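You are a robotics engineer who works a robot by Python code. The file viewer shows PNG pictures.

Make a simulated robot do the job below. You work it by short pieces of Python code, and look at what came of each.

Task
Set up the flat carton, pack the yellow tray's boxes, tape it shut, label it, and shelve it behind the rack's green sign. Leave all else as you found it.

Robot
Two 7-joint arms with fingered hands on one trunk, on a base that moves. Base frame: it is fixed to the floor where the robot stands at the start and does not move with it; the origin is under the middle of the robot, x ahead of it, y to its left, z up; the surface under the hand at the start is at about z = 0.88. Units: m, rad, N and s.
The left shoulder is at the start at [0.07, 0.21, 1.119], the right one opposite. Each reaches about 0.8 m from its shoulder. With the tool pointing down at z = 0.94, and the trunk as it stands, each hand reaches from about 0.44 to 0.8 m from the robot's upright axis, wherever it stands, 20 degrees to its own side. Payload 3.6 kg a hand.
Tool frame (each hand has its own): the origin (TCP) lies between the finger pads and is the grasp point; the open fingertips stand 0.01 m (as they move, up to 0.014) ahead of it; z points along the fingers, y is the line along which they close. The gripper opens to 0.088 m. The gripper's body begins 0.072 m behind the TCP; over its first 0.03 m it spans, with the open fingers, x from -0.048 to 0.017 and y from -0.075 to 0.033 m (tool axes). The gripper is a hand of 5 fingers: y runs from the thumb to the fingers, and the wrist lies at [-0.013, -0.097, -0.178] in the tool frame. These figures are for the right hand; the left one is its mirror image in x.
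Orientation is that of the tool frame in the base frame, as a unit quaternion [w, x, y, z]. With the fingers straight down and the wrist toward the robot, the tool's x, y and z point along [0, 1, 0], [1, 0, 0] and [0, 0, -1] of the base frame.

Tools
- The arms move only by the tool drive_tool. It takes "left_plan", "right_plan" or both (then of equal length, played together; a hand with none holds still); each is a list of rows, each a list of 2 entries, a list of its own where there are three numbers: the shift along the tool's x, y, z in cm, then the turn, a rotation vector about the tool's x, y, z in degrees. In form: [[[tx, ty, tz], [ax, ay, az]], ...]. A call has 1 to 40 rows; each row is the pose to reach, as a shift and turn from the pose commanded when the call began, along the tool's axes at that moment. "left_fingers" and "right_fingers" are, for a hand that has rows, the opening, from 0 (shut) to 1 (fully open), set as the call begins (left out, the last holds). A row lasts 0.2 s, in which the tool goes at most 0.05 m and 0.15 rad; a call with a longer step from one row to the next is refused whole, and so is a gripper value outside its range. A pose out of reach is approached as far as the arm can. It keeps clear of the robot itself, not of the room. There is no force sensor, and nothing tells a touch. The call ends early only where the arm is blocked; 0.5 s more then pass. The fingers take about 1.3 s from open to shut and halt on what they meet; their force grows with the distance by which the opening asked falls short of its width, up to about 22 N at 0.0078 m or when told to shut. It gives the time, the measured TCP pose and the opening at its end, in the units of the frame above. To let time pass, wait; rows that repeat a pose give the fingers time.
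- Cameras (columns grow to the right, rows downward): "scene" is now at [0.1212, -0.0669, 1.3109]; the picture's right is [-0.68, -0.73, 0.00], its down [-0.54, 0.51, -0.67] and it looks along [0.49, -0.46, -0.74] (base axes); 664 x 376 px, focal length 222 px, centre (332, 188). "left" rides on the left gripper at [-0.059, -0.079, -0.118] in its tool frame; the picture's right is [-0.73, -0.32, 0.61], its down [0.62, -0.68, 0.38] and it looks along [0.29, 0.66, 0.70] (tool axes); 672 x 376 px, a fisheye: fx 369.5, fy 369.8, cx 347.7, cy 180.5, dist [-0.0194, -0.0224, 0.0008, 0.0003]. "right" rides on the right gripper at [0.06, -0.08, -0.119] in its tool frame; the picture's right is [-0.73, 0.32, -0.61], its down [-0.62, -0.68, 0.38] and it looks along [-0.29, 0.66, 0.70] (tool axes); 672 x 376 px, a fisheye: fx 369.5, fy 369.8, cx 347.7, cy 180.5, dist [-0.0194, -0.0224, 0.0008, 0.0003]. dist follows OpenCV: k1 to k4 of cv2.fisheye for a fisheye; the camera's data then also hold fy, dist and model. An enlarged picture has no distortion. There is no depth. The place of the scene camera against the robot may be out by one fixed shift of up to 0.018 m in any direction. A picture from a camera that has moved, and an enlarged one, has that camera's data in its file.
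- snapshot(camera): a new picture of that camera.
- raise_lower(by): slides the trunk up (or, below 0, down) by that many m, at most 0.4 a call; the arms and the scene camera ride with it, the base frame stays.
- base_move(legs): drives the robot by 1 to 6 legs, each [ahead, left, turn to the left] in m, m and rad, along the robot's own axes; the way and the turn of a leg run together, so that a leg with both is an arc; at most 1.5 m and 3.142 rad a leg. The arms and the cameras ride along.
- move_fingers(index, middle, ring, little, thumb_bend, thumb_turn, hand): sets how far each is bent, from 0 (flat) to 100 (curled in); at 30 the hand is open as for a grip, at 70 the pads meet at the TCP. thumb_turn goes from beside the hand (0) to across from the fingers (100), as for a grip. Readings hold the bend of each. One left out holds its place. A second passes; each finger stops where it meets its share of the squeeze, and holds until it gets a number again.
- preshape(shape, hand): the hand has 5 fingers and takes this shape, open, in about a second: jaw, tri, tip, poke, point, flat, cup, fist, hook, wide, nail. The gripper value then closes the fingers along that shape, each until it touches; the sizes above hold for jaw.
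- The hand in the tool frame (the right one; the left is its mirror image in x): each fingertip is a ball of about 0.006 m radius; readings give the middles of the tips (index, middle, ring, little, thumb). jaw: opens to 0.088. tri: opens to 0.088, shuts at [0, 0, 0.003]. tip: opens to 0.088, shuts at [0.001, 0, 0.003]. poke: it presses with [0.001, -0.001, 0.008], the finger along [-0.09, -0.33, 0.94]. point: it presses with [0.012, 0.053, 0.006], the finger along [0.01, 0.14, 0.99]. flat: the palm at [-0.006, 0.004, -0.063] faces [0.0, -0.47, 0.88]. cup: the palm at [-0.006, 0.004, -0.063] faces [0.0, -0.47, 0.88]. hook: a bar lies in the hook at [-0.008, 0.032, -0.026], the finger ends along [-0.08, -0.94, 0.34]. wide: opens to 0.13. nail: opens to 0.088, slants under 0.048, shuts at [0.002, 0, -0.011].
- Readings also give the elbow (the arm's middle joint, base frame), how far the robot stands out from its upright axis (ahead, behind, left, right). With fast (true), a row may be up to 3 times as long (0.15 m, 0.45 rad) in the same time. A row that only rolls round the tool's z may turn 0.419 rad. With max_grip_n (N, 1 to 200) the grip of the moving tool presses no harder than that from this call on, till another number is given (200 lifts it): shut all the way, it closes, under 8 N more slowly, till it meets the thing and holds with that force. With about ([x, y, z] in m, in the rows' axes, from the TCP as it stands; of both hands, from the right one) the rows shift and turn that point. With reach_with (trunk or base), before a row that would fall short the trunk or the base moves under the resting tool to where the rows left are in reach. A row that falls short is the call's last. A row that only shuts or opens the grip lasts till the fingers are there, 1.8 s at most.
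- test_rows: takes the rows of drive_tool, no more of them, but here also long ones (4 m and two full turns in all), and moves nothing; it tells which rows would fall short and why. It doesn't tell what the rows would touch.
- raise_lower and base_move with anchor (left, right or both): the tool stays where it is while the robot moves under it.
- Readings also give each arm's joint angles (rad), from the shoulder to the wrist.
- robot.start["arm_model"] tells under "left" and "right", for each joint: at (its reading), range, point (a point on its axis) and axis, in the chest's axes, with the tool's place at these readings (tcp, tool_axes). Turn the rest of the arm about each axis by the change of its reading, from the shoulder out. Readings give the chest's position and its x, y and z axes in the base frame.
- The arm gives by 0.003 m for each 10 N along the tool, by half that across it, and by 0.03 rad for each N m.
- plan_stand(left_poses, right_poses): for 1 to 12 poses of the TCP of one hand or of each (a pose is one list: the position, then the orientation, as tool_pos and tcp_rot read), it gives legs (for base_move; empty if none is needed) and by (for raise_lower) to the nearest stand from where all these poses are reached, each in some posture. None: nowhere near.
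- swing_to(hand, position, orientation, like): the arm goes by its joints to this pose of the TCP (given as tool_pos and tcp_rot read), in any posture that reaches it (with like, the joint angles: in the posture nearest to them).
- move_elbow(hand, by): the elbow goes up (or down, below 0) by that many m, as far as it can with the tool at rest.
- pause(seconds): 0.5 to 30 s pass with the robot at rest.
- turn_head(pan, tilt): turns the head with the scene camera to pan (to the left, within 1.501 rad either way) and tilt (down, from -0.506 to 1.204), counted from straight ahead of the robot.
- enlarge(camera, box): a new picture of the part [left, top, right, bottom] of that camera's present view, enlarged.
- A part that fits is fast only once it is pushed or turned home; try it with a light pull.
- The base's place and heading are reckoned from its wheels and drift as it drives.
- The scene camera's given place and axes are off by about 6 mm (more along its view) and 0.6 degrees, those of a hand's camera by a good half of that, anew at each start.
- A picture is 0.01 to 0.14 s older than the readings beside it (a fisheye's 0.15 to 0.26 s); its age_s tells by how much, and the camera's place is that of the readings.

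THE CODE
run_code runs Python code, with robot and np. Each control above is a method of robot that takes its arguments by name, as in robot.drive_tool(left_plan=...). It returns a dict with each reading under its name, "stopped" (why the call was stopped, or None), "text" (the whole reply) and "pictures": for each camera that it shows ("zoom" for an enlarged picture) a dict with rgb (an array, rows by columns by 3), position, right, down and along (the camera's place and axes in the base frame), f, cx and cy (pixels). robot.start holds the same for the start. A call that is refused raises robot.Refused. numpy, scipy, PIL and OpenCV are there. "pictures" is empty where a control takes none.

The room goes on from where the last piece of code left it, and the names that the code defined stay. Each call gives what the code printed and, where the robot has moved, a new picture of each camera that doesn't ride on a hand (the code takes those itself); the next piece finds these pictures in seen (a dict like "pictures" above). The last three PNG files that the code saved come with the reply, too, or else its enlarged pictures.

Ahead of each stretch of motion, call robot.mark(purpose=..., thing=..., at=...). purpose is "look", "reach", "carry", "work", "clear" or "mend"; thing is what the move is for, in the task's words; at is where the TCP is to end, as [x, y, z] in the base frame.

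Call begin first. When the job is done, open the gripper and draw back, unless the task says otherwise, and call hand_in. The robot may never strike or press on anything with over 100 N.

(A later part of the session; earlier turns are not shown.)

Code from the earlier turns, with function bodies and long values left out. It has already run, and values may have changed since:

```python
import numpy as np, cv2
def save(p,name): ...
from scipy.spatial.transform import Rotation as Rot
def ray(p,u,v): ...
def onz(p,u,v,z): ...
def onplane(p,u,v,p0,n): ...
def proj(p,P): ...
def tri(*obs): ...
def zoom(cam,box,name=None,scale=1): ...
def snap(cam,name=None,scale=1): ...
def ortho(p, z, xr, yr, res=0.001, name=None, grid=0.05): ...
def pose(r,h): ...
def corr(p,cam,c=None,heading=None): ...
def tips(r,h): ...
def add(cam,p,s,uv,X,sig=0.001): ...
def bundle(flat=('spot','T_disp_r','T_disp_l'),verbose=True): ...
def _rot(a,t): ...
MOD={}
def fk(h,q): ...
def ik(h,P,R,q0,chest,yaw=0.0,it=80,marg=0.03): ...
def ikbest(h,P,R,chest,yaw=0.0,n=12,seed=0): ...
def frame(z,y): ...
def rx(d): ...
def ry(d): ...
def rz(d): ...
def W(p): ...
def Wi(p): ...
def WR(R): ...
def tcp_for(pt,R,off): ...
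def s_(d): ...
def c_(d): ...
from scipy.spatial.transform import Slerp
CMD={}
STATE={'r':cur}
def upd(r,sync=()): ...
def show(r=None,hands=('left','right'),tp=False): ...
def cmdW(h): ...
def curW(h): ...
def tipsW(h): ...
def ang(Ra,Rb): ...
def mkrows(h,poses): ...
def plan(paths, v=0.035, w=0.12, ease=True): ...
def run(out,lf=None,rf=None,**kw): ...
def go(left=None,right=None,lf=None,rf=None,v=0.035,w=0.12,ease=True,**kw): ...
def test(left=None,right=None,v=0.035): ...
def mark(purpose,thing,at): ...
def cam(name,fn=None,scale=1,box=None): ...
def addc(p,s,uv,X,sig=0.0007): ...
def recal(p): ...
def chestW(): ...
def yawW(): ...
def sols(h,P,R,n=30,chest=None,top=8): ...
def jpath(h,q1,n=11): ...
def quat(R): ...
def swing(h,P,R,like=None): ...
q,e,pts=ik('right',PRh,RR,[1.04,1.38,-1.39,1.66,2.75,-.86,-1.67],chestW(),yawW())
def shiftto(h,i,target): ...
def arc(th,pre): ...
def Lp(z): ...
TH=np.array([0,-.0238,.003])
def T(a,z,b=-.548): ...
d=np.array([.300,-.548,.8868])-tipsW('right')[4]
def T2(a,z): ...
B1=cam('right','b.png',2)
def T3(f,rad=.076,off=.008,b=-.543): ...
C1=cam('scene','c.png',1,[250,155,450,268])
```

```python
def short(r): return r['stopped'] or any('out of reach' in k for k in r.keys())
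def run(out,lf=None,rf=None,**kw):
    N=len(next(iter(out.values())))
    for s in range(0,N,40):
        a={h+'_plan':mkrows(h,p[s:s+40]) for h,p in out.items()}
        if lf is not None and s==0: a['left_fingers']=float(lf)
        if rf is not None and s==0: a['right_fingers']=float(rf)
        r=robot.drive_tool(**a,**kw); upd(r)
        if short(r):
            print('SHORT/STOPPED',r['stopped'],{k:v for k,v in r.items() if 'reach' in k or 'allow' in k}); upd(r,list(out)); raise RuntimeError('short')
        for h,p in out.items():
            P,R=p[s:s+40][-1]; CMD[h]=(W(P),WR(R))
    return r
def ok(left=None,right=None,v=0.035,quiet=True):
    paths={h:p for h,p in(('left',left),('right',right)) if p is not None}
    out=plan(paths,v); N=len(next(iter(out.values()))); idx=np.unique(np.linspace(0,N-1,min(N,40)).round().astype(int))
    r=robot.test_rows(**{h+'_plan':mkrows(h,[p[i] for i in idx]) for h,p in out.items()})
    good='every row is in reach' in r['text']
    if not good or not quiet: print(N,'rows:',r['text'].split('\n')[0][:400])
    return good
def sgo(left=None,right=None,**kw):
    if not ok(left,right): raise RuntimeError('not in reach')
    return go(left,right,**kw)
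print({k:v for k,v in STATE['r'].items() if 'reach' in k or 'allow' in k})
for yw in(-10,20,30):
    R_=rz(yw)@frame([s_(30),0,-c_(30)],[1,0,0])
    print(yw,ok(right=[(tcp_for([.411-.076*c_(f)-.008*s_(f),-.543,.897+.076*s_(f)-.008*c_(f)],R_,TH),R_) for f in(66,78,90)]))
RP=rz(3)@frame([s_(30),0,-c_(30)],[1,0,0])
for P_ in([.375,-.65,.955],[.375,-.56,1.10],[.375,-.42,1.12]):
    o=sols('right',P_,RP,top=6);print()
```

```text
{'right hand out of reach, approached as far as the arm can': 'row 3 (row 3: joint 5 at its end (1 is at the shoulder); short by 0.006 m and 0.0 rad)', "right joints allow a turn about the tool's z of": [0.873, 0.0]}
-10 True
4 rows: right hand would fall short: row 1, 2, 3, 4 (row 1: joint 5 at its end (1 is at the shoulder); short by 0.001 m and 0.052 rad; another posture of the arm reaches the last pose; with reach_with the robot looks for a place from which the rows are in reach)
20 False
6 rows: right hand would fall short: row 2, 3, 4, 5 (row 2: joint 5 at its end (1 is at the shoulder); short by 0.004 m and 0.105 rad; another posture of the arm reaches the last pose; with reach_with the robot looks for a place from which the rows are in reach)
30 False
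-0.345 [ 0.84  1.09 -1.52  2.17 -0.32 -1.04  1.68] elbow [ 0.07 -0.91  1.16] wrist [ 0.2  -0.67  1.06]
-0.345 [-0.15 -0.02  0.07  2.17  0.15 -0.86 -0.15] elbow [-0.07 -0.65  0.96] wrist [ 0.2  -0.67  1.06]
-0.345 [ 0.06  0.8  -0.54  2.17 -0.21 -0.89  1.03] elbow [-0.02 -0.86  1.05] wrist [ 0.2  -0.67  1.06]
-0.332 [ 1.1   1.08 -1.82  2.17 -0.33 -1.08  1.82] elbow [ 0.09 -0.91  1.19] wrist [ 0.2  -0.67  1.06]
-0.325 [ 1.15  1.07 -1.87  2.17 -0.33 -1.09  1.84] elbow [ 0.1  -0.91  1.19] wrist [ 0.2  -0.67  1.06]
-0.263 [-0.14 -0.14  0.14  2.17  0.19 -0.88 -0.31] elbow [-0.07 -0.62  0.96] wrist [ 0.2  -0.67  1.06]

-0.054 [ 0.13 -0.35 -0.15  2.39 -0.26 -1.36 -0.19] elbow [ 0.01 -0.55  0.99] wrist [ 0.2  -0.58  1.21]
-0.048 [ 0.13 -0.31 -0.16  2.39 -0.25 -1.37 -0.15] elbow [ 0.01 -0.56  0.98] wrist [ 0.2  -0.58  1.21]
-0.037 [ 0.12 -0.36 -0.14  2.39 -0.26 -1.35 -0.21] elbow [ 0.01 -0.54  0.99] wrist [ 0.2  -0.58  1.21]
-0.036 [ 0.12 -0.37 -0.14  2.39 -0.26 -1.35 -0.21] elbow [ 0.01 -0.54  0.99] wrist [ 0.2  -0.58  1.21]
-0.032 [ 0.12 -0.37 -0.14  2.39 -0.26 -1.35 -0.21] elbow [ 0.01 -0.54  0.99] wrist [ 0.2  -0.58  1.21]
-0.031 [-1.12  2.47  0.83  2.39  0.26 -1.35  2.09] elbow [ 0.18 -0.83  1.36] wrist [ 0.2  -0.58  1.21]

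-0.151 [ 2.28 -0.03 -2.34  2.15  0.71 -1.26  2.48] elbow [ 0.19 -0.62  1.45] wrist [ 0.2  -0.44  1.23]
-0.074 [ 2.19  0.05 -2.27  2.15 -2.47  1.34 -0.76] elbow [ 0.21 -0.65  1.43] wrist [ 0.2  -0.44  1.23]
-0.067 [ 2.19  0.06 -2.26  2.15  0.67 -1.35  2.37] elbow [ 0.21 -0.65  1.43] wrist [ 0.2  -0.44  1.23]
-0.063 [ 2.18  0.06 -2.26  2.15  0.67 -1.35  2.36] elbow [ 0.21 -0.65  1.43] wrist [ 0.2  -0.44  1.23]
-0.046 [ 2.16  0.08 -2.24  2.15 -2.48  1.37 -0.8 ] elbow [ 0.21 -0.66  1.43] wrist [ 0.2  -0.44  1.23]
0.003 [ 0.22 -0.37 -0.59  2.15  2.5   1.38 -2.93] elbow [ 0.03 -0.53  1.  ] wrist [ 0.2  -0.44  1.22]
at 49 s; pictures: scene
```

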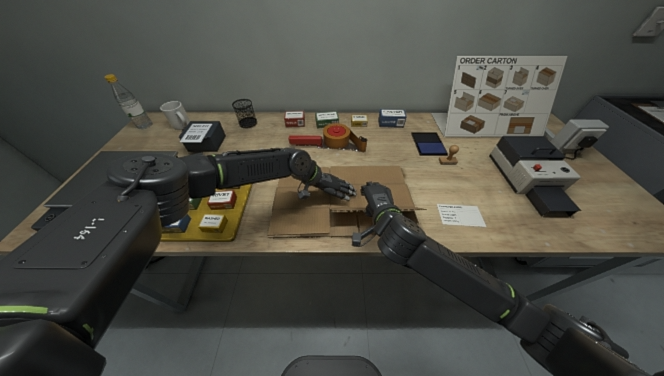

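```python
R_=rz(-10)@frame([s_(30),0,-c_(30)],[1,0,0])
def T4(f,off=.008,rad=.076): return tcp_for([.411-rad*c_(f)-off*s_(f),-.543,.897+rad*s_(f)-off*c_(f)],R_,TH),R_
sgo(right=[T4(68),T4(80),T4(92)],v=.018); show(tp=True)
A1=cam('left','a.png',1)
sgo(right=[T4(72),T4(55,.01),(T4(45,.012)[0]+[-.012,-.003,.005],R_)],v=.02); show(tp=True)
A2=cam('left','b.png',1);C1=cam('scene','c.png',2,[250,155,450,268])
```

```text
t 50.7 stopped None base [-0.149, -0.4403, -0.058] chest [-0.1222 -0.4458  1.2679]
left W [ 0.4458 -0.4365  0.8859] err mm [ 2.  -0.8  7.9] deg [-1.9 -0.9  1.3] w 0.0 bend [0.0, 0.0, 0.0, 4.0, 70.0, 0.0] q [1.321, 0.316, -1.833, 1.122, 1.885, -0.648, -0.684] elb [ 0.23 -0.16  1.18]
  tips [[0.4593, -0.5198, 0.9028], [0.4782, -0.5205, 0.8984], [0.4946, -0.5086, 0.9013], [0.5082, -0.4841, 0.9097], [0.4274, -0.4942, 0.9235]]
right W [ 0.4263 -0.5495  0.9866] err mm [ 1.9 -3.1 -1.1] deg [ 0.1 -0.1 -0.3] w 0.0332 bend [54.0, 54.0, 54.0, 54.0, 55.0, 100.0] q [0.286, 0.258, -0.651, 1.993, 2.642, 1.278, -2.258] elb [ 0.05 -0.72  0.99]
  tips [[0.4492, -0.5486, 0.9958], [0.446, -0.5622, 0.9959], [0.4424, -0.5758, 0.9988], [0.4367, -0.5881, 1.0085], [0.4071, -0.5465, 0.9718]]
t 53.3 stopped None base [-0.149, -0.4402, -0.058] chest [-0.1235 -0.4459  1.2689]
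left W [ 0.4434 -0.4366  0.8852] err mm [-0.4 -0.9  7.2] deg [-2.  -1.   0.5] w 0.0 bend [0.0, 0.0, 0.0, 4.0, 70.0, 0.0] q [1.316, 0.314, -1.827, 1.119, 1.89, -0.653, -0.705] elb [ 0.23 -0.16  1.18]
  tips [[0.4557, -0.5201, 0.9023], [0.4744, -0.5195, 0.8958], [0.4912, -0.5093, 0.9008], [0.505, -0.4851, 0.9092], [0.4241, -0.494, 0.9228]]
right W [ 0.3588 -0.5523  0.9611] err mm [ 3.2 -2.9 -0.7] deg [ 0.1 -0.4 -0.4] w 0.0348 bend [54.0, 54.0, 54.0, 54.0, 55.0, 100.0] q [0.014, 0.227, -0.607, 2.147, 2.482, 1.206, -2.29] elb [-0.03 -0.71  0.97]
  tips [[0.3816, -0.5514, 0.9704], [0.3784, -0.565, 0.9705], [0.3748, -0.5786, 0.9734], [0.369, -0.5909, 0.9831], [0.3396, -0.5493, 0.9461]]
at 53 s; pictures: scene, a.png, b.png, c.png
```

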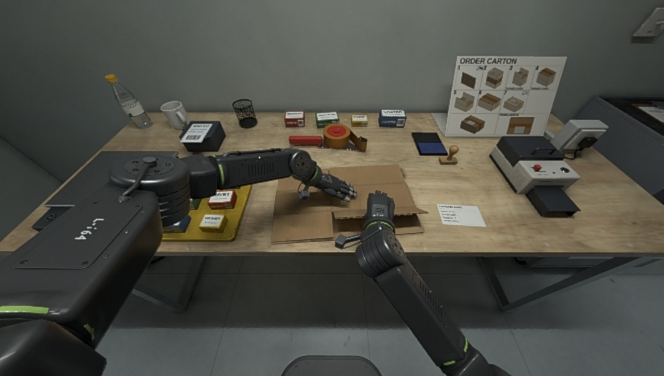

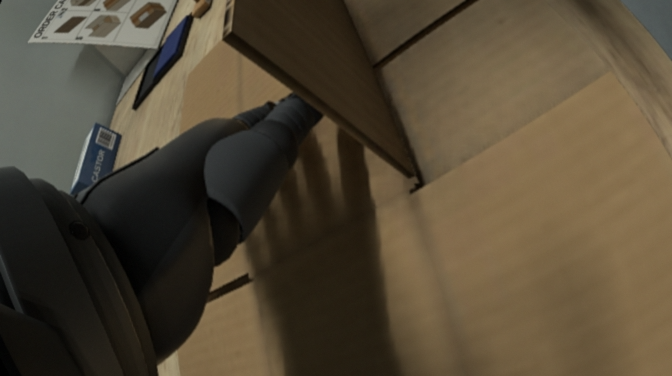

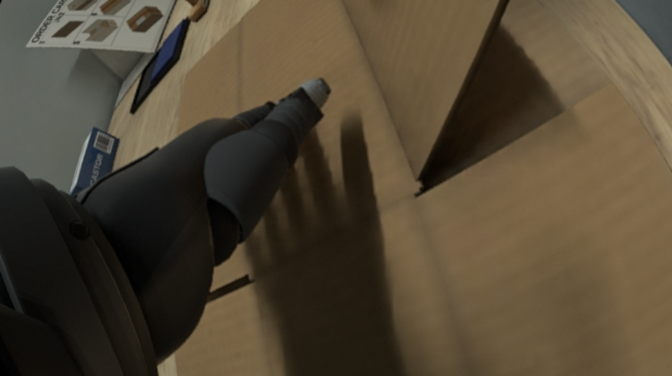

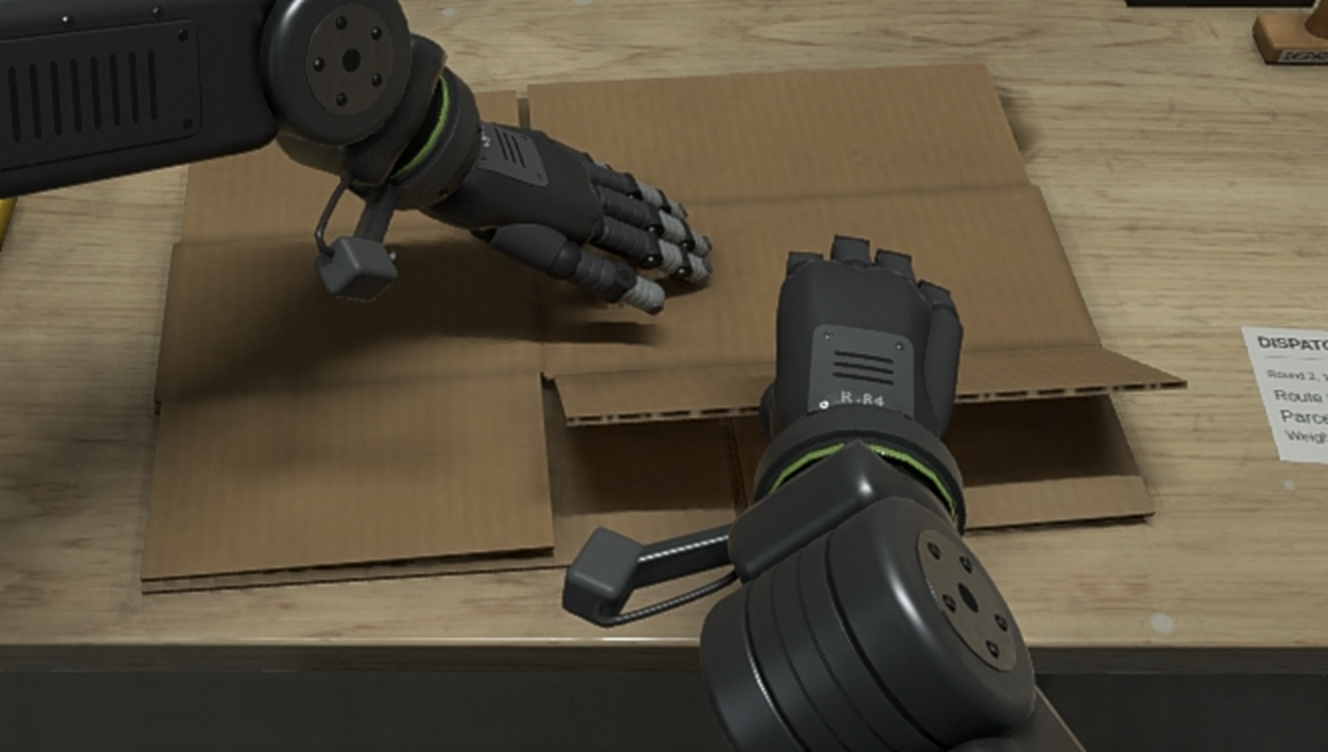

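```python
B1=cam('right','b.png',2)
pts={}
for n,uv,z in[('creaseL',(552,378),.893),('creaseR',(1101,348),.893),('Wcorner',(552,548),.893),('nl',(142,590),.883),('Anear',(157,402),.886),('farR',(985,64),.893),('botW R',(1152,512),.889)]: pts[n]=onz(C1,uv[0]/2,uv[1]/2,z); print(n,pts[n])
e=pts['creaseR']-pts['creaseL']; print('yaw',np.degrees(np.arctan2(e[0],-e[1])))
for f in(45,50,55,60):
    u=rz(4.1)@np.array([-c_(f),0,s_(f)]); print(f,proj(C1,pts['creaseL']+.091*u)*2,proj(C1,pts['creaseR']+.091*u)*2,proj(B1,pts['creaseL']+.091*u)*2)
```

```text
creaseL [ 0.4004 -0.4493  0.893 ]
creaseR [ 0.4187 -0.7064  0.893 ]
Wcorner [ 0.3135 -0.4493  0.893 ]
nl [ 0.2986 -0.2773  0.883 ]
Anear [ 0.391  -0.2679  0.886 ]
farR [ 0.6129 -0.6895  0.893 ]
botW R [ 0.3342 -0.7089  0.889 ]
yaw 4.080002025300486
45 [564.6225 417.8487] [1196.4468  382.5106] [200.3653 318.6088]
50 [563.6617 398.0209] [1195.7269  363.0678] [226.5405 273.867 ]
55 [562.599  378.0264] [1194.1777  343.5018] [252.6387 232.6817]
60 [561.4464 358.0878] [1191.8183  324.0289] [277.6173 196.018 ]
at 53 s; pictures: b.png
```

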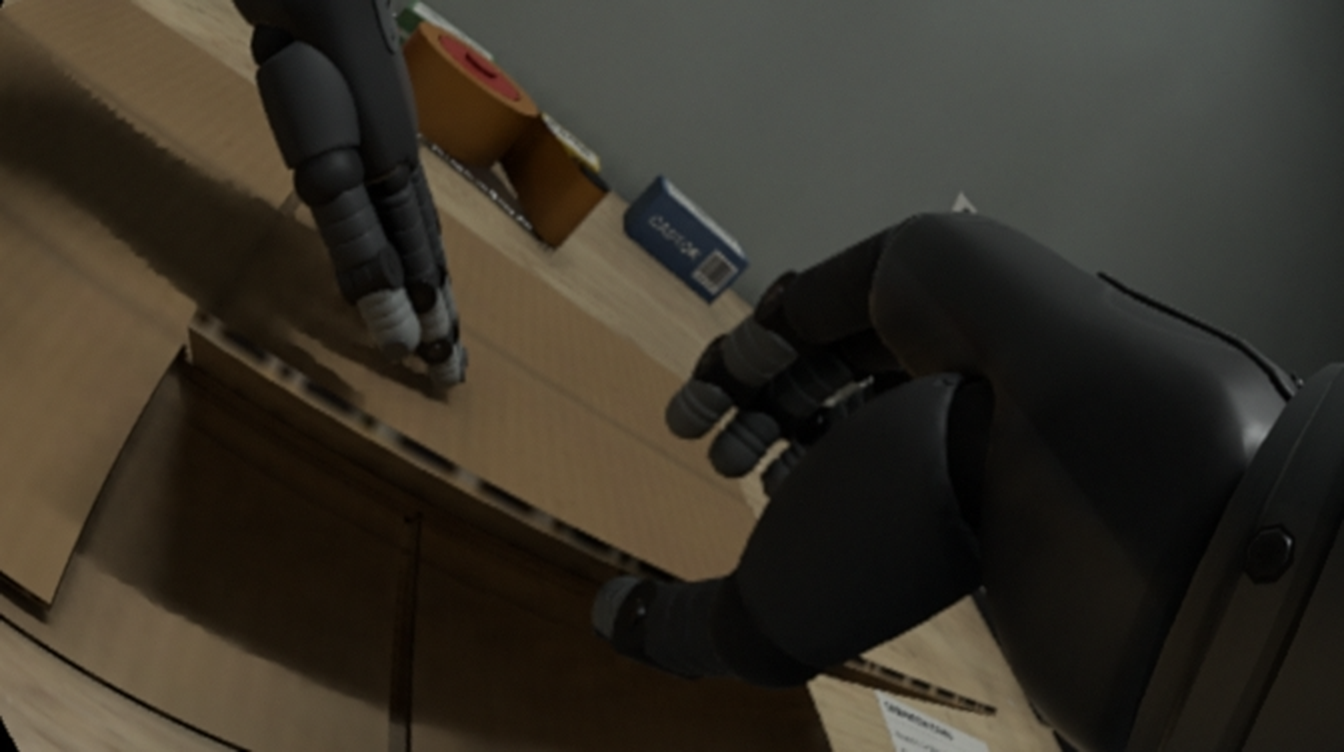

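```python
KY=4.1; K0=np.array([.4004,-.4493,0])
def K(a,b,z): return K0+rz(KY)@np.array([a,b,z])
def margin(h,q): m=MOD[h]; return np.minimum(q-m['lo'],m['hi']-q)
def ikn(h,P,R,q,chest,yaw=0.0,steps=12):
    # local IK, then slide along the self-motion to keep away from the limits
    q,e,pts=ik(h,P,R,q,chest,yaw)
    def cost(q): return np.sum(np.exp(-margin(h,q)/0.2))
    for k in range(steps):
        p,r_,pp,axs=fk(h,q); J=np.vstack([np.cross(axs,p-pp).T,axs.T]); n=np.linalg.svd(J)[2][-1]
        best=None
        for s in(0.12,-0.12):
            q2,e2,p2=ik(h,P,R,np.clip(q+s*n,MOD[h]['lo']+.03,MOD[h]['hi']-.03),chest,yaw,it=15)
            if (e2<1e-3 and (e>1e-3 or cost(q2)<cost(q)-1e-3)) or e2<e-1e-3: best=(q2,e2,p2)
        if best is None:break
        q,e,pts=best
    return q,e,pts
def follow(h,poses,q,chest=None,pr=True):
    chest=chestW() if chest is None else chest; worst=9
    for P,R in poses:
        q,e,pts=ikn(h,P,R,np.array(q),chest,yawW(),steps=5); mg=margin(h,q).min() if e<1.5e-3 else -e*10; worst=min(worst,mg)
        if pr: print('   ',q.round(2),round(mg,2),'elb',pts[3].round(2))
    return worst
def pull(th,beta,phi=55,b0=-.20,dd=.06):
    R=rz(KY)@frame([c_(phi),0,-s_(phi)],[1,0,0])@ry(beta)
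    return K(-dd*c_(phi),b0+.18*(c_(2.3)-c_(th)),.892+dd*s_(phi)+.18*(s_(th)-s_(2.3))),R
for beta in(0,20,35):
    for q0 in(STATE['r']['right_joint angles'],[.84,1.09,-1.52,2.17,-.32,-1.04,1.68]):
        print(beta,pull(0,beta)[1][:,2].round(2)); print(follow('right',[pull(t,beta) for t in(2.3,30,60,90,115,140)],q0))
```

```text
0 [ 0.57  0.04 -0.82]
    [ 0.12  0.88 -0.7   2.09  2.7   0.8  -1.84] 0.16 elb [-0.01 -0.88  1.06]
    [ 1.27  1.08 -1.88  2.3   2.83  1.18 -1.34] -0.06 elb [ 0.1  -0.91  1.21]
    [ 0.08 -0.04 -0.32  2.39  2.83  1.24 -2.97] -0.14 elb [-0.   -0.63  0.97]
    [ 0.23 -0.09 -0.58  2.3   2.66  1.38 -2.81] 0.03 elb [ 0.04 -0.61  0.98]
    [ 0.22 -0.22 -0.75  2.12  2.45  1.33 -2.69] 0.09 elb [ 0.03 -0.57  0.99]
    [ 0.23 -0.23 -0.89  1.89  2.32  1.26 -2.44] 0.15 elb [ 0.03 -0.56  0.99]
-0.13917105984992534
0 [ 0.57  0.04 -0.82]
    [ 0.42  1.02 -1.1   2.09 -0.5  -0.91  1.59] 0.42 elb [ 0.03 -0.9   1.11]
    [ 0.25  0.88 -0.68  2.3  -0.2  -1.03  1.11] 0.21 elb [ 0.02 -0.88  1.07]
    [ 0.24  0.37 -0.49  2.39 -0.18 -1.32  0.57] 0.09 elb [ 0.04 -0.75  0.99]
    [ 0.18 -0.17 -0.54  2.3  -0.5  -1.34  0.24] 0.08 elb [ 0.02 -0.59  0.98]
    [ 0.21 -0.23 -0.74  2.12 -0.69 -1.31  0.43] 0.1 elb [ 0.03 -0.57  0.99]
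    [ 0.22 -0.24 -0.88  1.89 -0.83 -1.25  0.69] 0.16 elb [ 0.03 -0.56  0.99]
0.07531913951650893
20 [ 0.51  0.38 -0.77]
    [ 0.22  1.07 -0.83  1.98  2.53  0.4  -1.25] 0.34 elb [ 0.   -0.91  1.11]
    [ 0.98  1.24 -1.53  2.21  2.72  0.65 -1.14] 0.14 elb [ 0.05 -0.94  1.2 ]
    [ 2.02  0.85 -2.54  2.36  2.83  1.02 -0.68] -0.04 elb [ 0.15 -0.87  1.34]
    [ 1.75  0.74 -2.24  2.35  2.83  1.27 -0.86] -0.51 elb [ 0.19 -0.84  1.3 ]
    [ 0.14 -0.16 -0.6   2.21  2.83  1.13 -2.69] -0.06 elb [ 0.01 -0.59  0.98]
    [ 0.27 -0.02 -0.86  2.01  2.68  1.08 -2.28] 0.18 elb [ 0.05 -0.63  0.98]
-0.5057587166383403
20 [ 0.51  0.38 -0.77]
    [ 0.34  1.11 -0.99  1.98 -0.7  -0.45  2.03] 0.53 elb [ 0.01 -0.92  1.13]
    [ 0.45  1.18 -0.93  2.21 -0.24 -0.59  1.67] 0.3 elb [ 0.02 -0.93  1.15]
    [ 0.7   1.03 -1.01  2.36  0.02 -0.91  1.46] 0.15 elb [ 0.07 -0.9   1.14]
    [ 0.81  0.68 -1.08  2.35 -0.01 -1.23  1.37] 0.16 elb [ 0.14 -0.83  1.1 ]
    [ 0.5   0.24 -0.9   2.22 -0.22 -1.27  1.  ] 0.14 elb [ 0.11 -0.71  1.01]
    [ 0.27 -0.02 -0.86  2.02 -0.46 -1.08  0.87] 0.34 elb [ 0.05 -0.63  0.98]
0.14282133827070664
35 [ 0.43  0.61 -0.67]
    [ 0.01  0.92 -0.48  1.83  2.39 -0.06 -1.08] 0.48 elb [-0.03 -0.89  1.07]
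    [ 0.64  1.25 -1.17  2.08  2.33  0.29 -0.68] 0.43 elb [ 0.03 -0.94  1.18]
    [ 1.5   1.16 -1.95  2.27  2.69  0.6  -0.78] 0.17 elb [ 0.09 -0.93  1.25]
    [ 1.83  0.75 -2.25  2.31  2.83  0.96 -0.6 ] 0.03 elb [ 0.18 -0.85  1.31]
    [ 1.67  0.51 -2.15  2.2   2.83  1.13 -0.61] -0.12 elb [ 0.22 -0.78  1.28]
    [ 0.83  0.39 -1.39  2.03  2.82  1.01 -1.4 ] 0.04 elb [ 0.17 -0.75  1.08]
-0.12164848429220829
35 [ 0.43  0.61 -0.67]
    [ 0.14  1.04 -0.7   1.85 -1.57 -0.11  2.97] -0.05 elb [-0.01 -0.91  1.1 ]
    [ 0.33  1.18 -0.8   2.08 -0.46 -0.21  2.03] 0.43 elb [ 0.01 -0.93  1.15]
    [ 0.71  1.14 -1.06  2.27 -0.07 -0.51  1.75] 0.24 elb [ 0.05 -0.92  1.16]
    [ 0.84  0.85 -1.15  2.31 -0.01 -0.84  1.63] 0.2 elb [ 0.12 -0.87  1.13]
    [ 0.58  0.47 -0.96  2.21 -0.08 -0.97  1.31] 0.3 elb [ 0.12 -0.77  1.04]
    [ 0.45  0.25 -1.    2.03 -0.28 -0.89  1.26] 0.49 elb [ 0.09 -0.71  1.  ]
-0.049318850256400246
at 53 s; pictures: none, as the robot has not moved
```

```python
mark('reach','flat carton',K(-.055,-.045,.89))
ft=np.array(STATE['r']['left_fingertips']); MT=np.array([.0088,.0892,-.0165])
RL3=rz(KY-20)@frame([s_(8),0,-c_(8)],[1,0,0])
Pl,Rl=cmdW('left');Pr,Rr=cmdW('right')
def sl(Ra,Rb,t): return Slerp([0,1],Rot.from_matrix([Ra,Rb]))(t).as_matrix()
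def Lt(p,R): return tcp_for(p,R,MT),R
lp=[(Pl,Rl),(Pl+[0,.005,.04],Rl),Lt([.40,-.42,.97],sl(Rl,RL3,.45)),Lt([.32,-.44,.94],sl(Rl,RL3,.9)),Lt(K(-.085,-.04,.915),RL3)]
R1=pull(0,20)[1]
rp=[(Pr+[-.03,0,-.005],Rr),(Pr+[-.07,-.015,.03],Rr),([.28,-.63,1.06],sl(Rr,R1,.4)),([.30,-.68,1.10],sl(Rr,R1,.8)),([.31,-.70,1.12],R1)]
sgo(left=lp,right=rp); show(tp=True)
A1=cam('left','a.png',2);C1=cam('scene','c.png',2,[250,155,450,268])
q,e,_=ikn('right',[.32,-.70,1.06],R1,np.array([.34,1.11,-.99,1.98,-.7,-.45,2.03]),chestW(),yawW()); print(q,e); jpath('right',q)
```

```text
14 rows: right hand would fall short: row 5, 6, 7, 8, 9, 10, 11, 12, 13, 14 (row 5: joint 4 at its end (1 is at the shoulder); short by 0.022 m and 0.052 rad; another posture of the arm reaches the last pose; with reach_with the robot looks for a place from which the rows are in reach)
Traceback (most recent call last):
  File "code44", line 11, in <module>
    sgo(left=lp,right=rp); show(tp=True)
    ~~~^^^^^^^^^^^^^^^^^^
  File "code40", line 23, in sgo
    if not ok(left,right): raise RuntimeError('not in reach')
                           ^^^^^^^^^^^^^^^^^^^^^^^^^^^^^^^^^^
RuntimeError: not in reach
at 53 s; pictures: scene
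```

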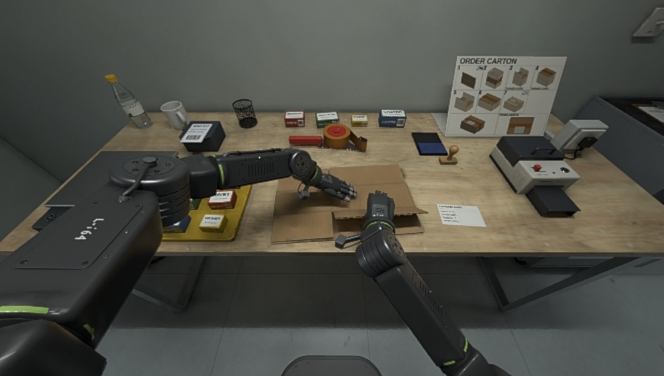

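```python
R1=pull(0,28)[1]
rp=[(Pr+[-.025,0,-.003],Rr),(Pr+[-.045,-.015,.03],sl(Rr,R1,.2)),([.32,-.62,1.025],sl(Rr,R1,.6)),([.335,-.66,1.045],sl(Rr,R1,.85)),([.345,-.68,1.05],R1)]
sgo(left=lp,right=rp); show(tp=True)
A1=cam('left','a.png',2);C1=cam('scene','c.png',2,[250,155,450,268])
q0=np.array(STATE['r']['right_joint angles']); q0[4]-=np.pi; q0[5]*=-1; q0[6]+=np.pi
q,e,_=ik('right',[.345,-.675,1.03],R1,q0,chestW(),yawW()); print(q,e); jpath('right',q)
```

```text
t 56.6 stopped None base [-0.149, -0.4402, -0.058] chest [-0.1232 -0.4449  1.2665]
left W [ 0.2319 -0.4795  0.8882] err mm [-1.4  0.6  2. ] deg [ 0.  -0.1  0. ] w 0.0 bend [0.0, 0.0, 0.0, 0.0, 70.0, 0.0] q [1.524, 0.035, -2.358, 2.136, 0.33, -1.415, 2.299] elb [ 0.25 -0.25  1.23]
  tips [[0.3051, -0.5111, 0.9209], [0.3175, -0.4944, 0.9164], [0.3147, -0.4753, 0.919], [0.3021, -0.4517, 0.9282], [0.2633, -0.5234, 0.9348]]
right W [ 0.3459 -0.6816  1.0483] err mm [ 0.9 -1.6 -1.7] deg [-0.1  0.  -0. ] w 0.0346 bend [54.0, 54.0, 54.0, 54.0, 55.0, 100.0] q [0.054, 1.466, -0.565, 2.248, 2.491, 0.312, -0.848] elb [-0.03 -0.96  1.22]
  tips [[0.3653, -0.6743, 1.0616], [0.3693, -0.6866, 1.0562], [0.3729, -0.7002, 1.0534], [0.374, -0.7165, 1.0569], [0.3277, -0.682, 1.0319]]
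[ 0.0409  1.3973 -0.5842  2.2106 -0.6887 -0.3019  2.2678] 2.8460697792902648e-05
0.0 [ 0.34 -0.68  1.05] wrist [ 0.19 -0.78  1.12] elbow [-0.03 -0.96  1.22]
0.1 [ 0.34 -0.66  1.06] wrist [ 0.19 -0.78  1.12] elbow [-0.03 -0.96  1.22]
0.2 [ 0.33 -0.65  1.06] wrist [ 0.19 -0.78  1.11] elbow [-0.03 -0.96  1.22]
0.3 [ 0.31 -0.64  1.05] wrist [ 0.19 -0.78  1.11] elbow [-0.03 -0.96  1.21]
0.4 [ 0.3  -0.63  1.04] wrist [ 0.19 -0.78  1.11] elbow [-0.03 -0.96  1.21]
0.5 [ 0.3  -0.64  1.03] wrist [ 0.19 -0.78  1.11] elbow [-0.03 -0.96  1.21]
0.6 [ 0.3  -0.64  1.02] wrist [ 0.19 -0.78  1.11] elbow [-0.03 -0.95  1.21]
0.7 [ 0.31 -0.65  1.01] wrist [ 0.19 -0.78  1.1 ] elbow [-0.03 -0.95  1.21]
0.8 [ 0.32 -0.66  1.01] wrist [ 0.19 -0.78  1.1 ] elbow [-0.03 -0.95  1.2 ]
0.9 [ 0.33 -0.67  1.02] wrist [ 0.19 -0.78  1.1 ] elbow [-0.03 -0.95  1.2 ]
1.0 [ 0.35 -0.67  1.03] wrist [ 0.19 -0.78  1.1 ] elbow [-0.03 -0.95  1.2 ]
at 57 s; pictures: scene, a.png, c.png
```

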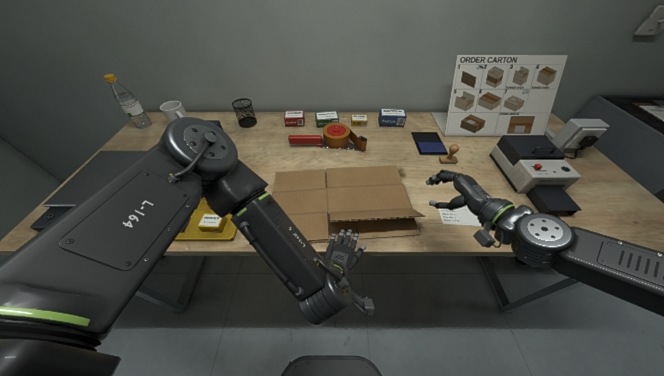

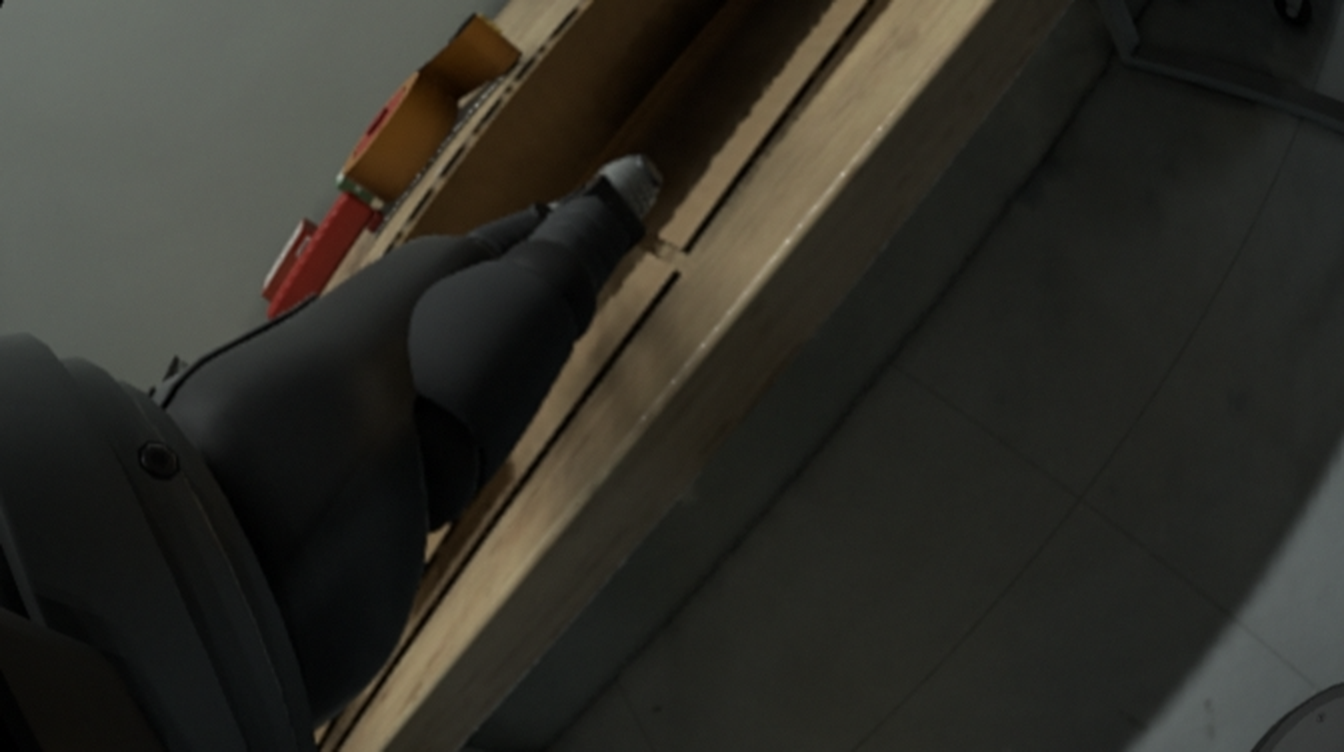

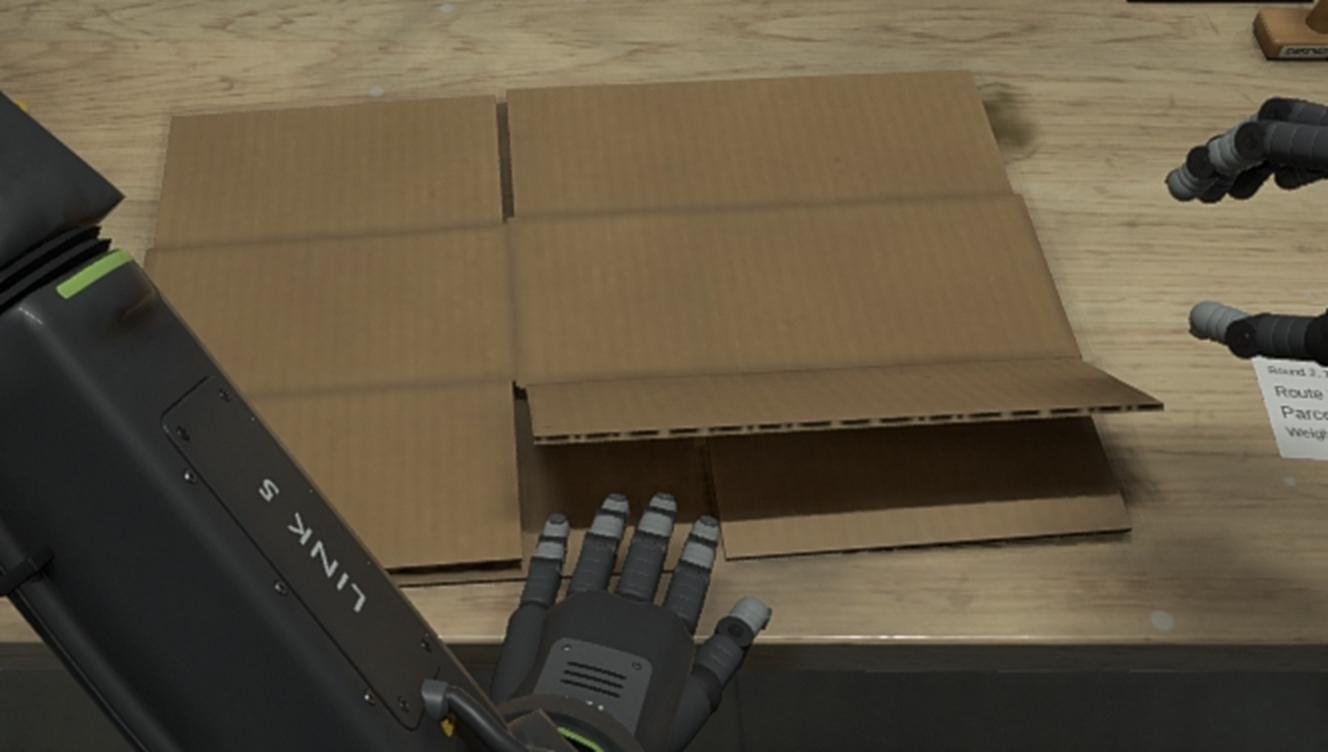

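```python
swing('right',[.345,-.675,1.03],R1,q)
upd(robot.move_elbow(hand='left',by=-0.16)); show(tp=True)
B1=cam('right','b.png',2);C1=cam('scene','c.png',2,[250,155,450,268])
```

```text
t 61.1 stopped None base [-0.149, -0.4402, -0.058] chest [-0.1222 -0.4481  1.2697]
left W [ 0.2318 -0.4812  0.887 ] err mm [-1.5 -1.   0.8] deg [ 0.1 -0.2  0. ] w 0.0 bend [0.0, 0.0, 0.0, 0.0, 70.0, 0.0] q [1.513, 0.031, -2.361, 2.126, 0.323, -1.415, 2.3] elb [ 0.25 -0.24  1.23]
  tips [[0.3049, -0.5127, 0.9198], [0.3173, -0.4961, 0.9153], [0.3145, -0.4769, 0.9179], [0.3019, -0.4534, 0.9272], [0.2631, -0.5251, 0.9336]]
right W [ 0.3448 -0.674   1.0299] err mm [-0.2  1.  -0.1] deg [-0.   0.1  0. ] w 0.0346 bend [54.0, 54.0, 54.0, 54.0, 55.0, 100.0] q [-0.007, 1.374, -0.527, 2.217, -0.628, -0.297, 2.185] elb [-0.03 -0.95  1.2 ]
  tips [[0.3642, -0.6666, 1.0432], [0.3682, -0.6789, 1.0378], [0.3718, -0.6925, 1.0349], [0.3729, -0.7088, 1.0384], [0.3265, -0.6744, 1.0135]]
at 61 s; pictures: scene, b.png, c.png
```

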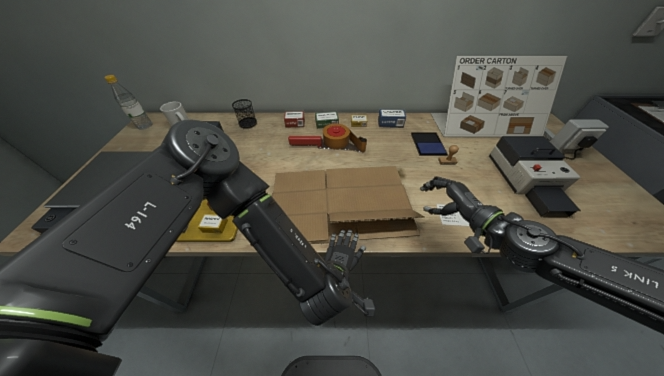

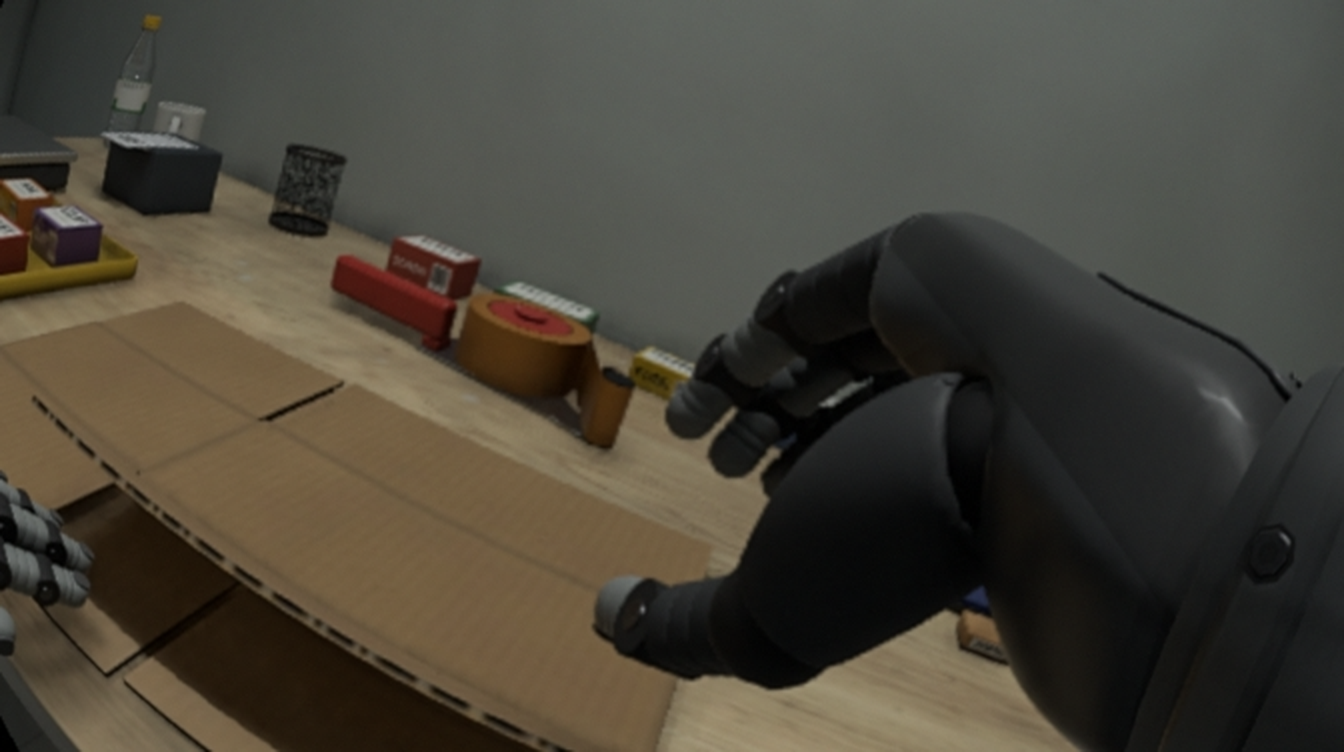

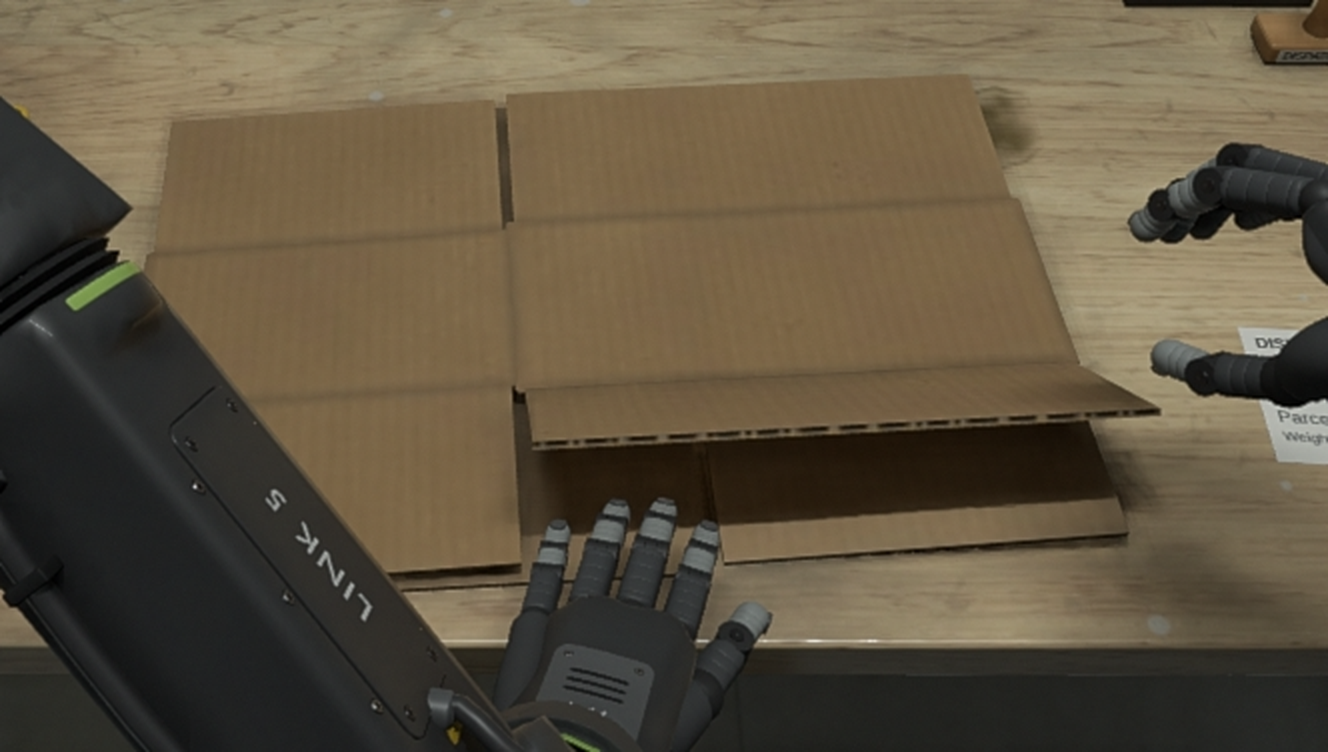

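```python
def selfmotion(h,P,R,q,sgn,n=40,chest=None):
    chest=chestW() if chest is None else chest
    q,e,pts=ik(h,P,R,q,chest,yawW(),marg=0); out=[(q,pts[3])]; prev=None
    for k in range(n):
        p,r_,pp,axs=fk(h,q); J=np.vstack([np.cross(axs,p-pp).T,axs.T]); nn=np.linalg.svd(J)[2][-1]
        if prev is None: nn*=sgn*np.sign(nn[2])
        elif nn@prev<0: nn=-nn
        prev=nn; q,e,pts=ik(h,P,R,q+0.15*nn,chest,yawW(),marg=-0.5); out.append((q,pts[3]))
    return out
for yw in(-20,-35,-45):
    R_=rz(KY+yw)@frame([s_(8),0,-c_(8)],[1,0,0]); P_=tcp_for([.335,-.485,.89],R_,MT); print(yw)
    for q_,el in selfmotion('left',P_,R_,STATE['r']['left_joint angles'],1,n=24)[::4]: print('  ',q_.round(2),el.round(2))
print('flap corner',tri((B1,35/2,397/2),(C1,533/2,442/2)),'botL end',tri((B1,108/2,673/2),(C1,716/2,566/2)),'botW',tri((B1,125/2,682/2),(C1,724/2,562/2)))
for n,uv,z in[('creaseL',(526,390),.893),('creaseR',(1079,363),.893),('Wcorner',(520,566),.893),('farR',(968,74),.893)]: pts[n]=onz(C1,uv[0]/2,uv[1]/2,z); print(n,pts[n])
e=pts['creaseR']-pts['creaseL']; print('yaw',np.degrees(np.arctan2(e[0],-e[1])))
```

```text
-20
   [ 1.48  0.06 -2.42  2.04  0.26 -1.33  2.3 ] [ 0.25 -0.24  1.22]
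   [ 1.21  0.28 -2.14  2.04  0.12 -1.4   1.94] [ 0.22 -0.17  1.15]
   [ 0.89  0.41 -1.81  2.04 -0.01 -1.42  1.6 ] [ 0.17 -0.14  1.08]
   [ 0.56  0.43 -1.47  2.04 -0.14 -1.39  1.27] [ 0.1  -0.13  1.02]
   [ 0.23  0.35 -1.13  2.03 -0.26 -1.32  0.94] [ 0.03 -0.16  0.98]
   [-0.06  0.16 -0.82  2.03 -0.36 -1.21  0.59] [-0.05 -0.21  0.96]
   [-0.29 -0.12 -0.58  2.03 -0.42 -1.07  0.21] [-0.12 -0.29  0.97]
-35
   [ 1.56  0.15 -2.53  2.08  0.04 -1.09  2.23] [ 0.25 -0.21  1.24]
   [ 1.32  0.4  -2.25  2.08  0.03 -1.1   1.84] [ 0.22 -0.14  1.18]
   [ 1.02  0.55 -1.91  2.08  0.02 -1.11  1.48] [ 0.18 -0.1   1.12]
   [ 0.69  0.6  -1.54  2.08  0.01 -1.11  1.14] [ 0.12 -0.09  1.06]
   [ 0.36  0.54 -1.18  2.08 -0.01 -1.11  0.81] [ 0.05 -0.1   1.01]
   [ 0.06  0.37 -0.85  2.08 -0.02 -1.1   0.45] [-0.02 -0.15  0.98]
   [-0.17  0.11 -0.57  2.08 -0.03 -1.09  0.04] [-0.08 -0.22  0.96]
-45
   [ 1.59  0.25 -2.56  2.06 -0.12 -0.89  2.15] [ 0.25 -0.18  1.25]
   [ 1.38  0.48 -2.29  2.06 -0.03 -0.87  1.74] [ 0.22 -0.11  1.2 ]
   [ 1.1   0.63 -1.96  2.06  0.06 -0.88  1.36] [ 0.18 -0.08  1.14]
   [ 0.78  0.68 -1.59  2.06  0.13 -0.9   1.01] [ 0.13 -0.07  1.09]
   [ 0.46  0.64 -1.23  2.06  0.18 -0.94  0.68] [ 0.07 -0.08  1.04]
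   [ 0.17  0.5  -0.88  2.06  0.22 -1.    0.32] [ 0.01 -0.11  1.  ]
   [-0.07  0.25 -0.58  2.06  0.22 -1.08 -0.06] [-0.05 -0.18  0.97]
flap corner (array([ 0.3282, -0.443 ,  0.9532]), [0.0002, 0.0002]) botL end (array([ 0.3087, -0.5202,  0.8865]), [0.0009, 0.0009]) botW (array([ 0.3134, -0.5243,  0.8822]), [0.0004, 0.0004])
creaseL [ 0.3945 -0.439   0.893 ]
creaseR [ 0.4106 -0.6955  0.893 ]
Wcorner [ 0.306  -0.4375  0.893 ]
farR [ 0.6051 -0.68    0.893 ]
yaw 3.5855089697171816
at 61 s; pictures: none, as the robot has not moved
```

```python
KY=3.6; K0=np.array([.3945,-.439,0])
RL3=rz(KY-30)@frame([s_(2),0,-c_(2)],[1,0,0])
def onflap(dd,b0,phi,R): return K(-dd*c_(phi),b0,.892+dd*s_(phi)),R
RP=rz(KY)@frame([c_(48),0,-s_(48)],[1,0,0])@ry(28)
sgo(left=[Lt([.325,-.495,.905],RL3)],right=[onflap(.118,-.225,44,RP)])
upd(robot.move_elbow(hand='left',by=-0.16)); show()
sgo(left=[Lt([.337,-.496,.897],RL3),Lt([.338,-.496,.8805],RL3)],right=[onflap(.09,-.212,43,RP),onflap(.06,-.20,43,RP)],v=[.015,.01]); show(tp=True)
B1=cam('right','b.png',2);C1=cam('scene','c.png',2,[250,155,450,268])
```

```text
t 63.6 stopped None base [-0.149, -0.4402, -0.058] chest [-0.1234 -0.4458  1.2679]
left W [ 0.2404 -0.4657  0.8863] err mm [-1.3 -2.2  0.9] deg [-0.   0.1  0.1] w 0.0 bend [0.0, 0.0, 0.0, 0.0, 70.0, 0.0] q [0.833, 0.497, -1.62, 2.14, 0.164, -1.349, 1.262] elb [ 0.15 -0.11  1.08]
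right W [ 0.3226 -0.6662  0.9729] err mm [-1.3  2.7 -1.1] deg [-0.2  0.2  0.2] w 0.0346 bend [54.0, 54.0, 54.0, 54.0, 55.0, 100.0] q [-0.365, 1.018, -0.244, 2.119, -1.297, -0.164, 2.454] elb [-0.09 -0.91  1.1 ]
t 65.6 stopped None base [-0.149, -0.4402, -0.058] chest [-0.1239 -0.4455  1.2679]
left W [ 0.2537 -0.4657  0.8644] err mm [-1.  -1.2  3.5] deg [-0.4 -0.7  0.1] w 0.0 bend [0.0, 0.0, 0.0, 0.0, 70.0, 0.0] q [0.808, 0.494, -1.623, 2.049, 0.129, -1.262, 1.255] elb [ 0.15 -0.12  1.07]
  tips [[0.3224, -0.5111, 0.8897], [0.3384, -0.4973, 0.8867], [0.3382, -0.4775, 0.8878], [0.3309, -0.4525, 0.8987], [0.2804, -0.5163, 0.907]]
right W [ 0.3615 -0.6407  0.9347] err mm [-1.8  0.7  1.8] deg [-0.2  0.2  0.2] w 0.0346 bend [54.0, 54.0, 54.0, 54.0, 55.0, 100.0] q [-0.134, 0.84, -0.414, 1.925, -1.306, -0.098, 2.358] elb [-0.06 -0.88  1.05]
  tips [[0.3792, -0.6335, 0.9503], [0.3838, -0.6458, 0.9453], [0.3876, -0.6594, 0.9428], [0.3882, -0.6757, 0.9463], [0.3454, -0.6408, 0.9163]]
at 66 s; pictures: scene, b.png, c.png
```

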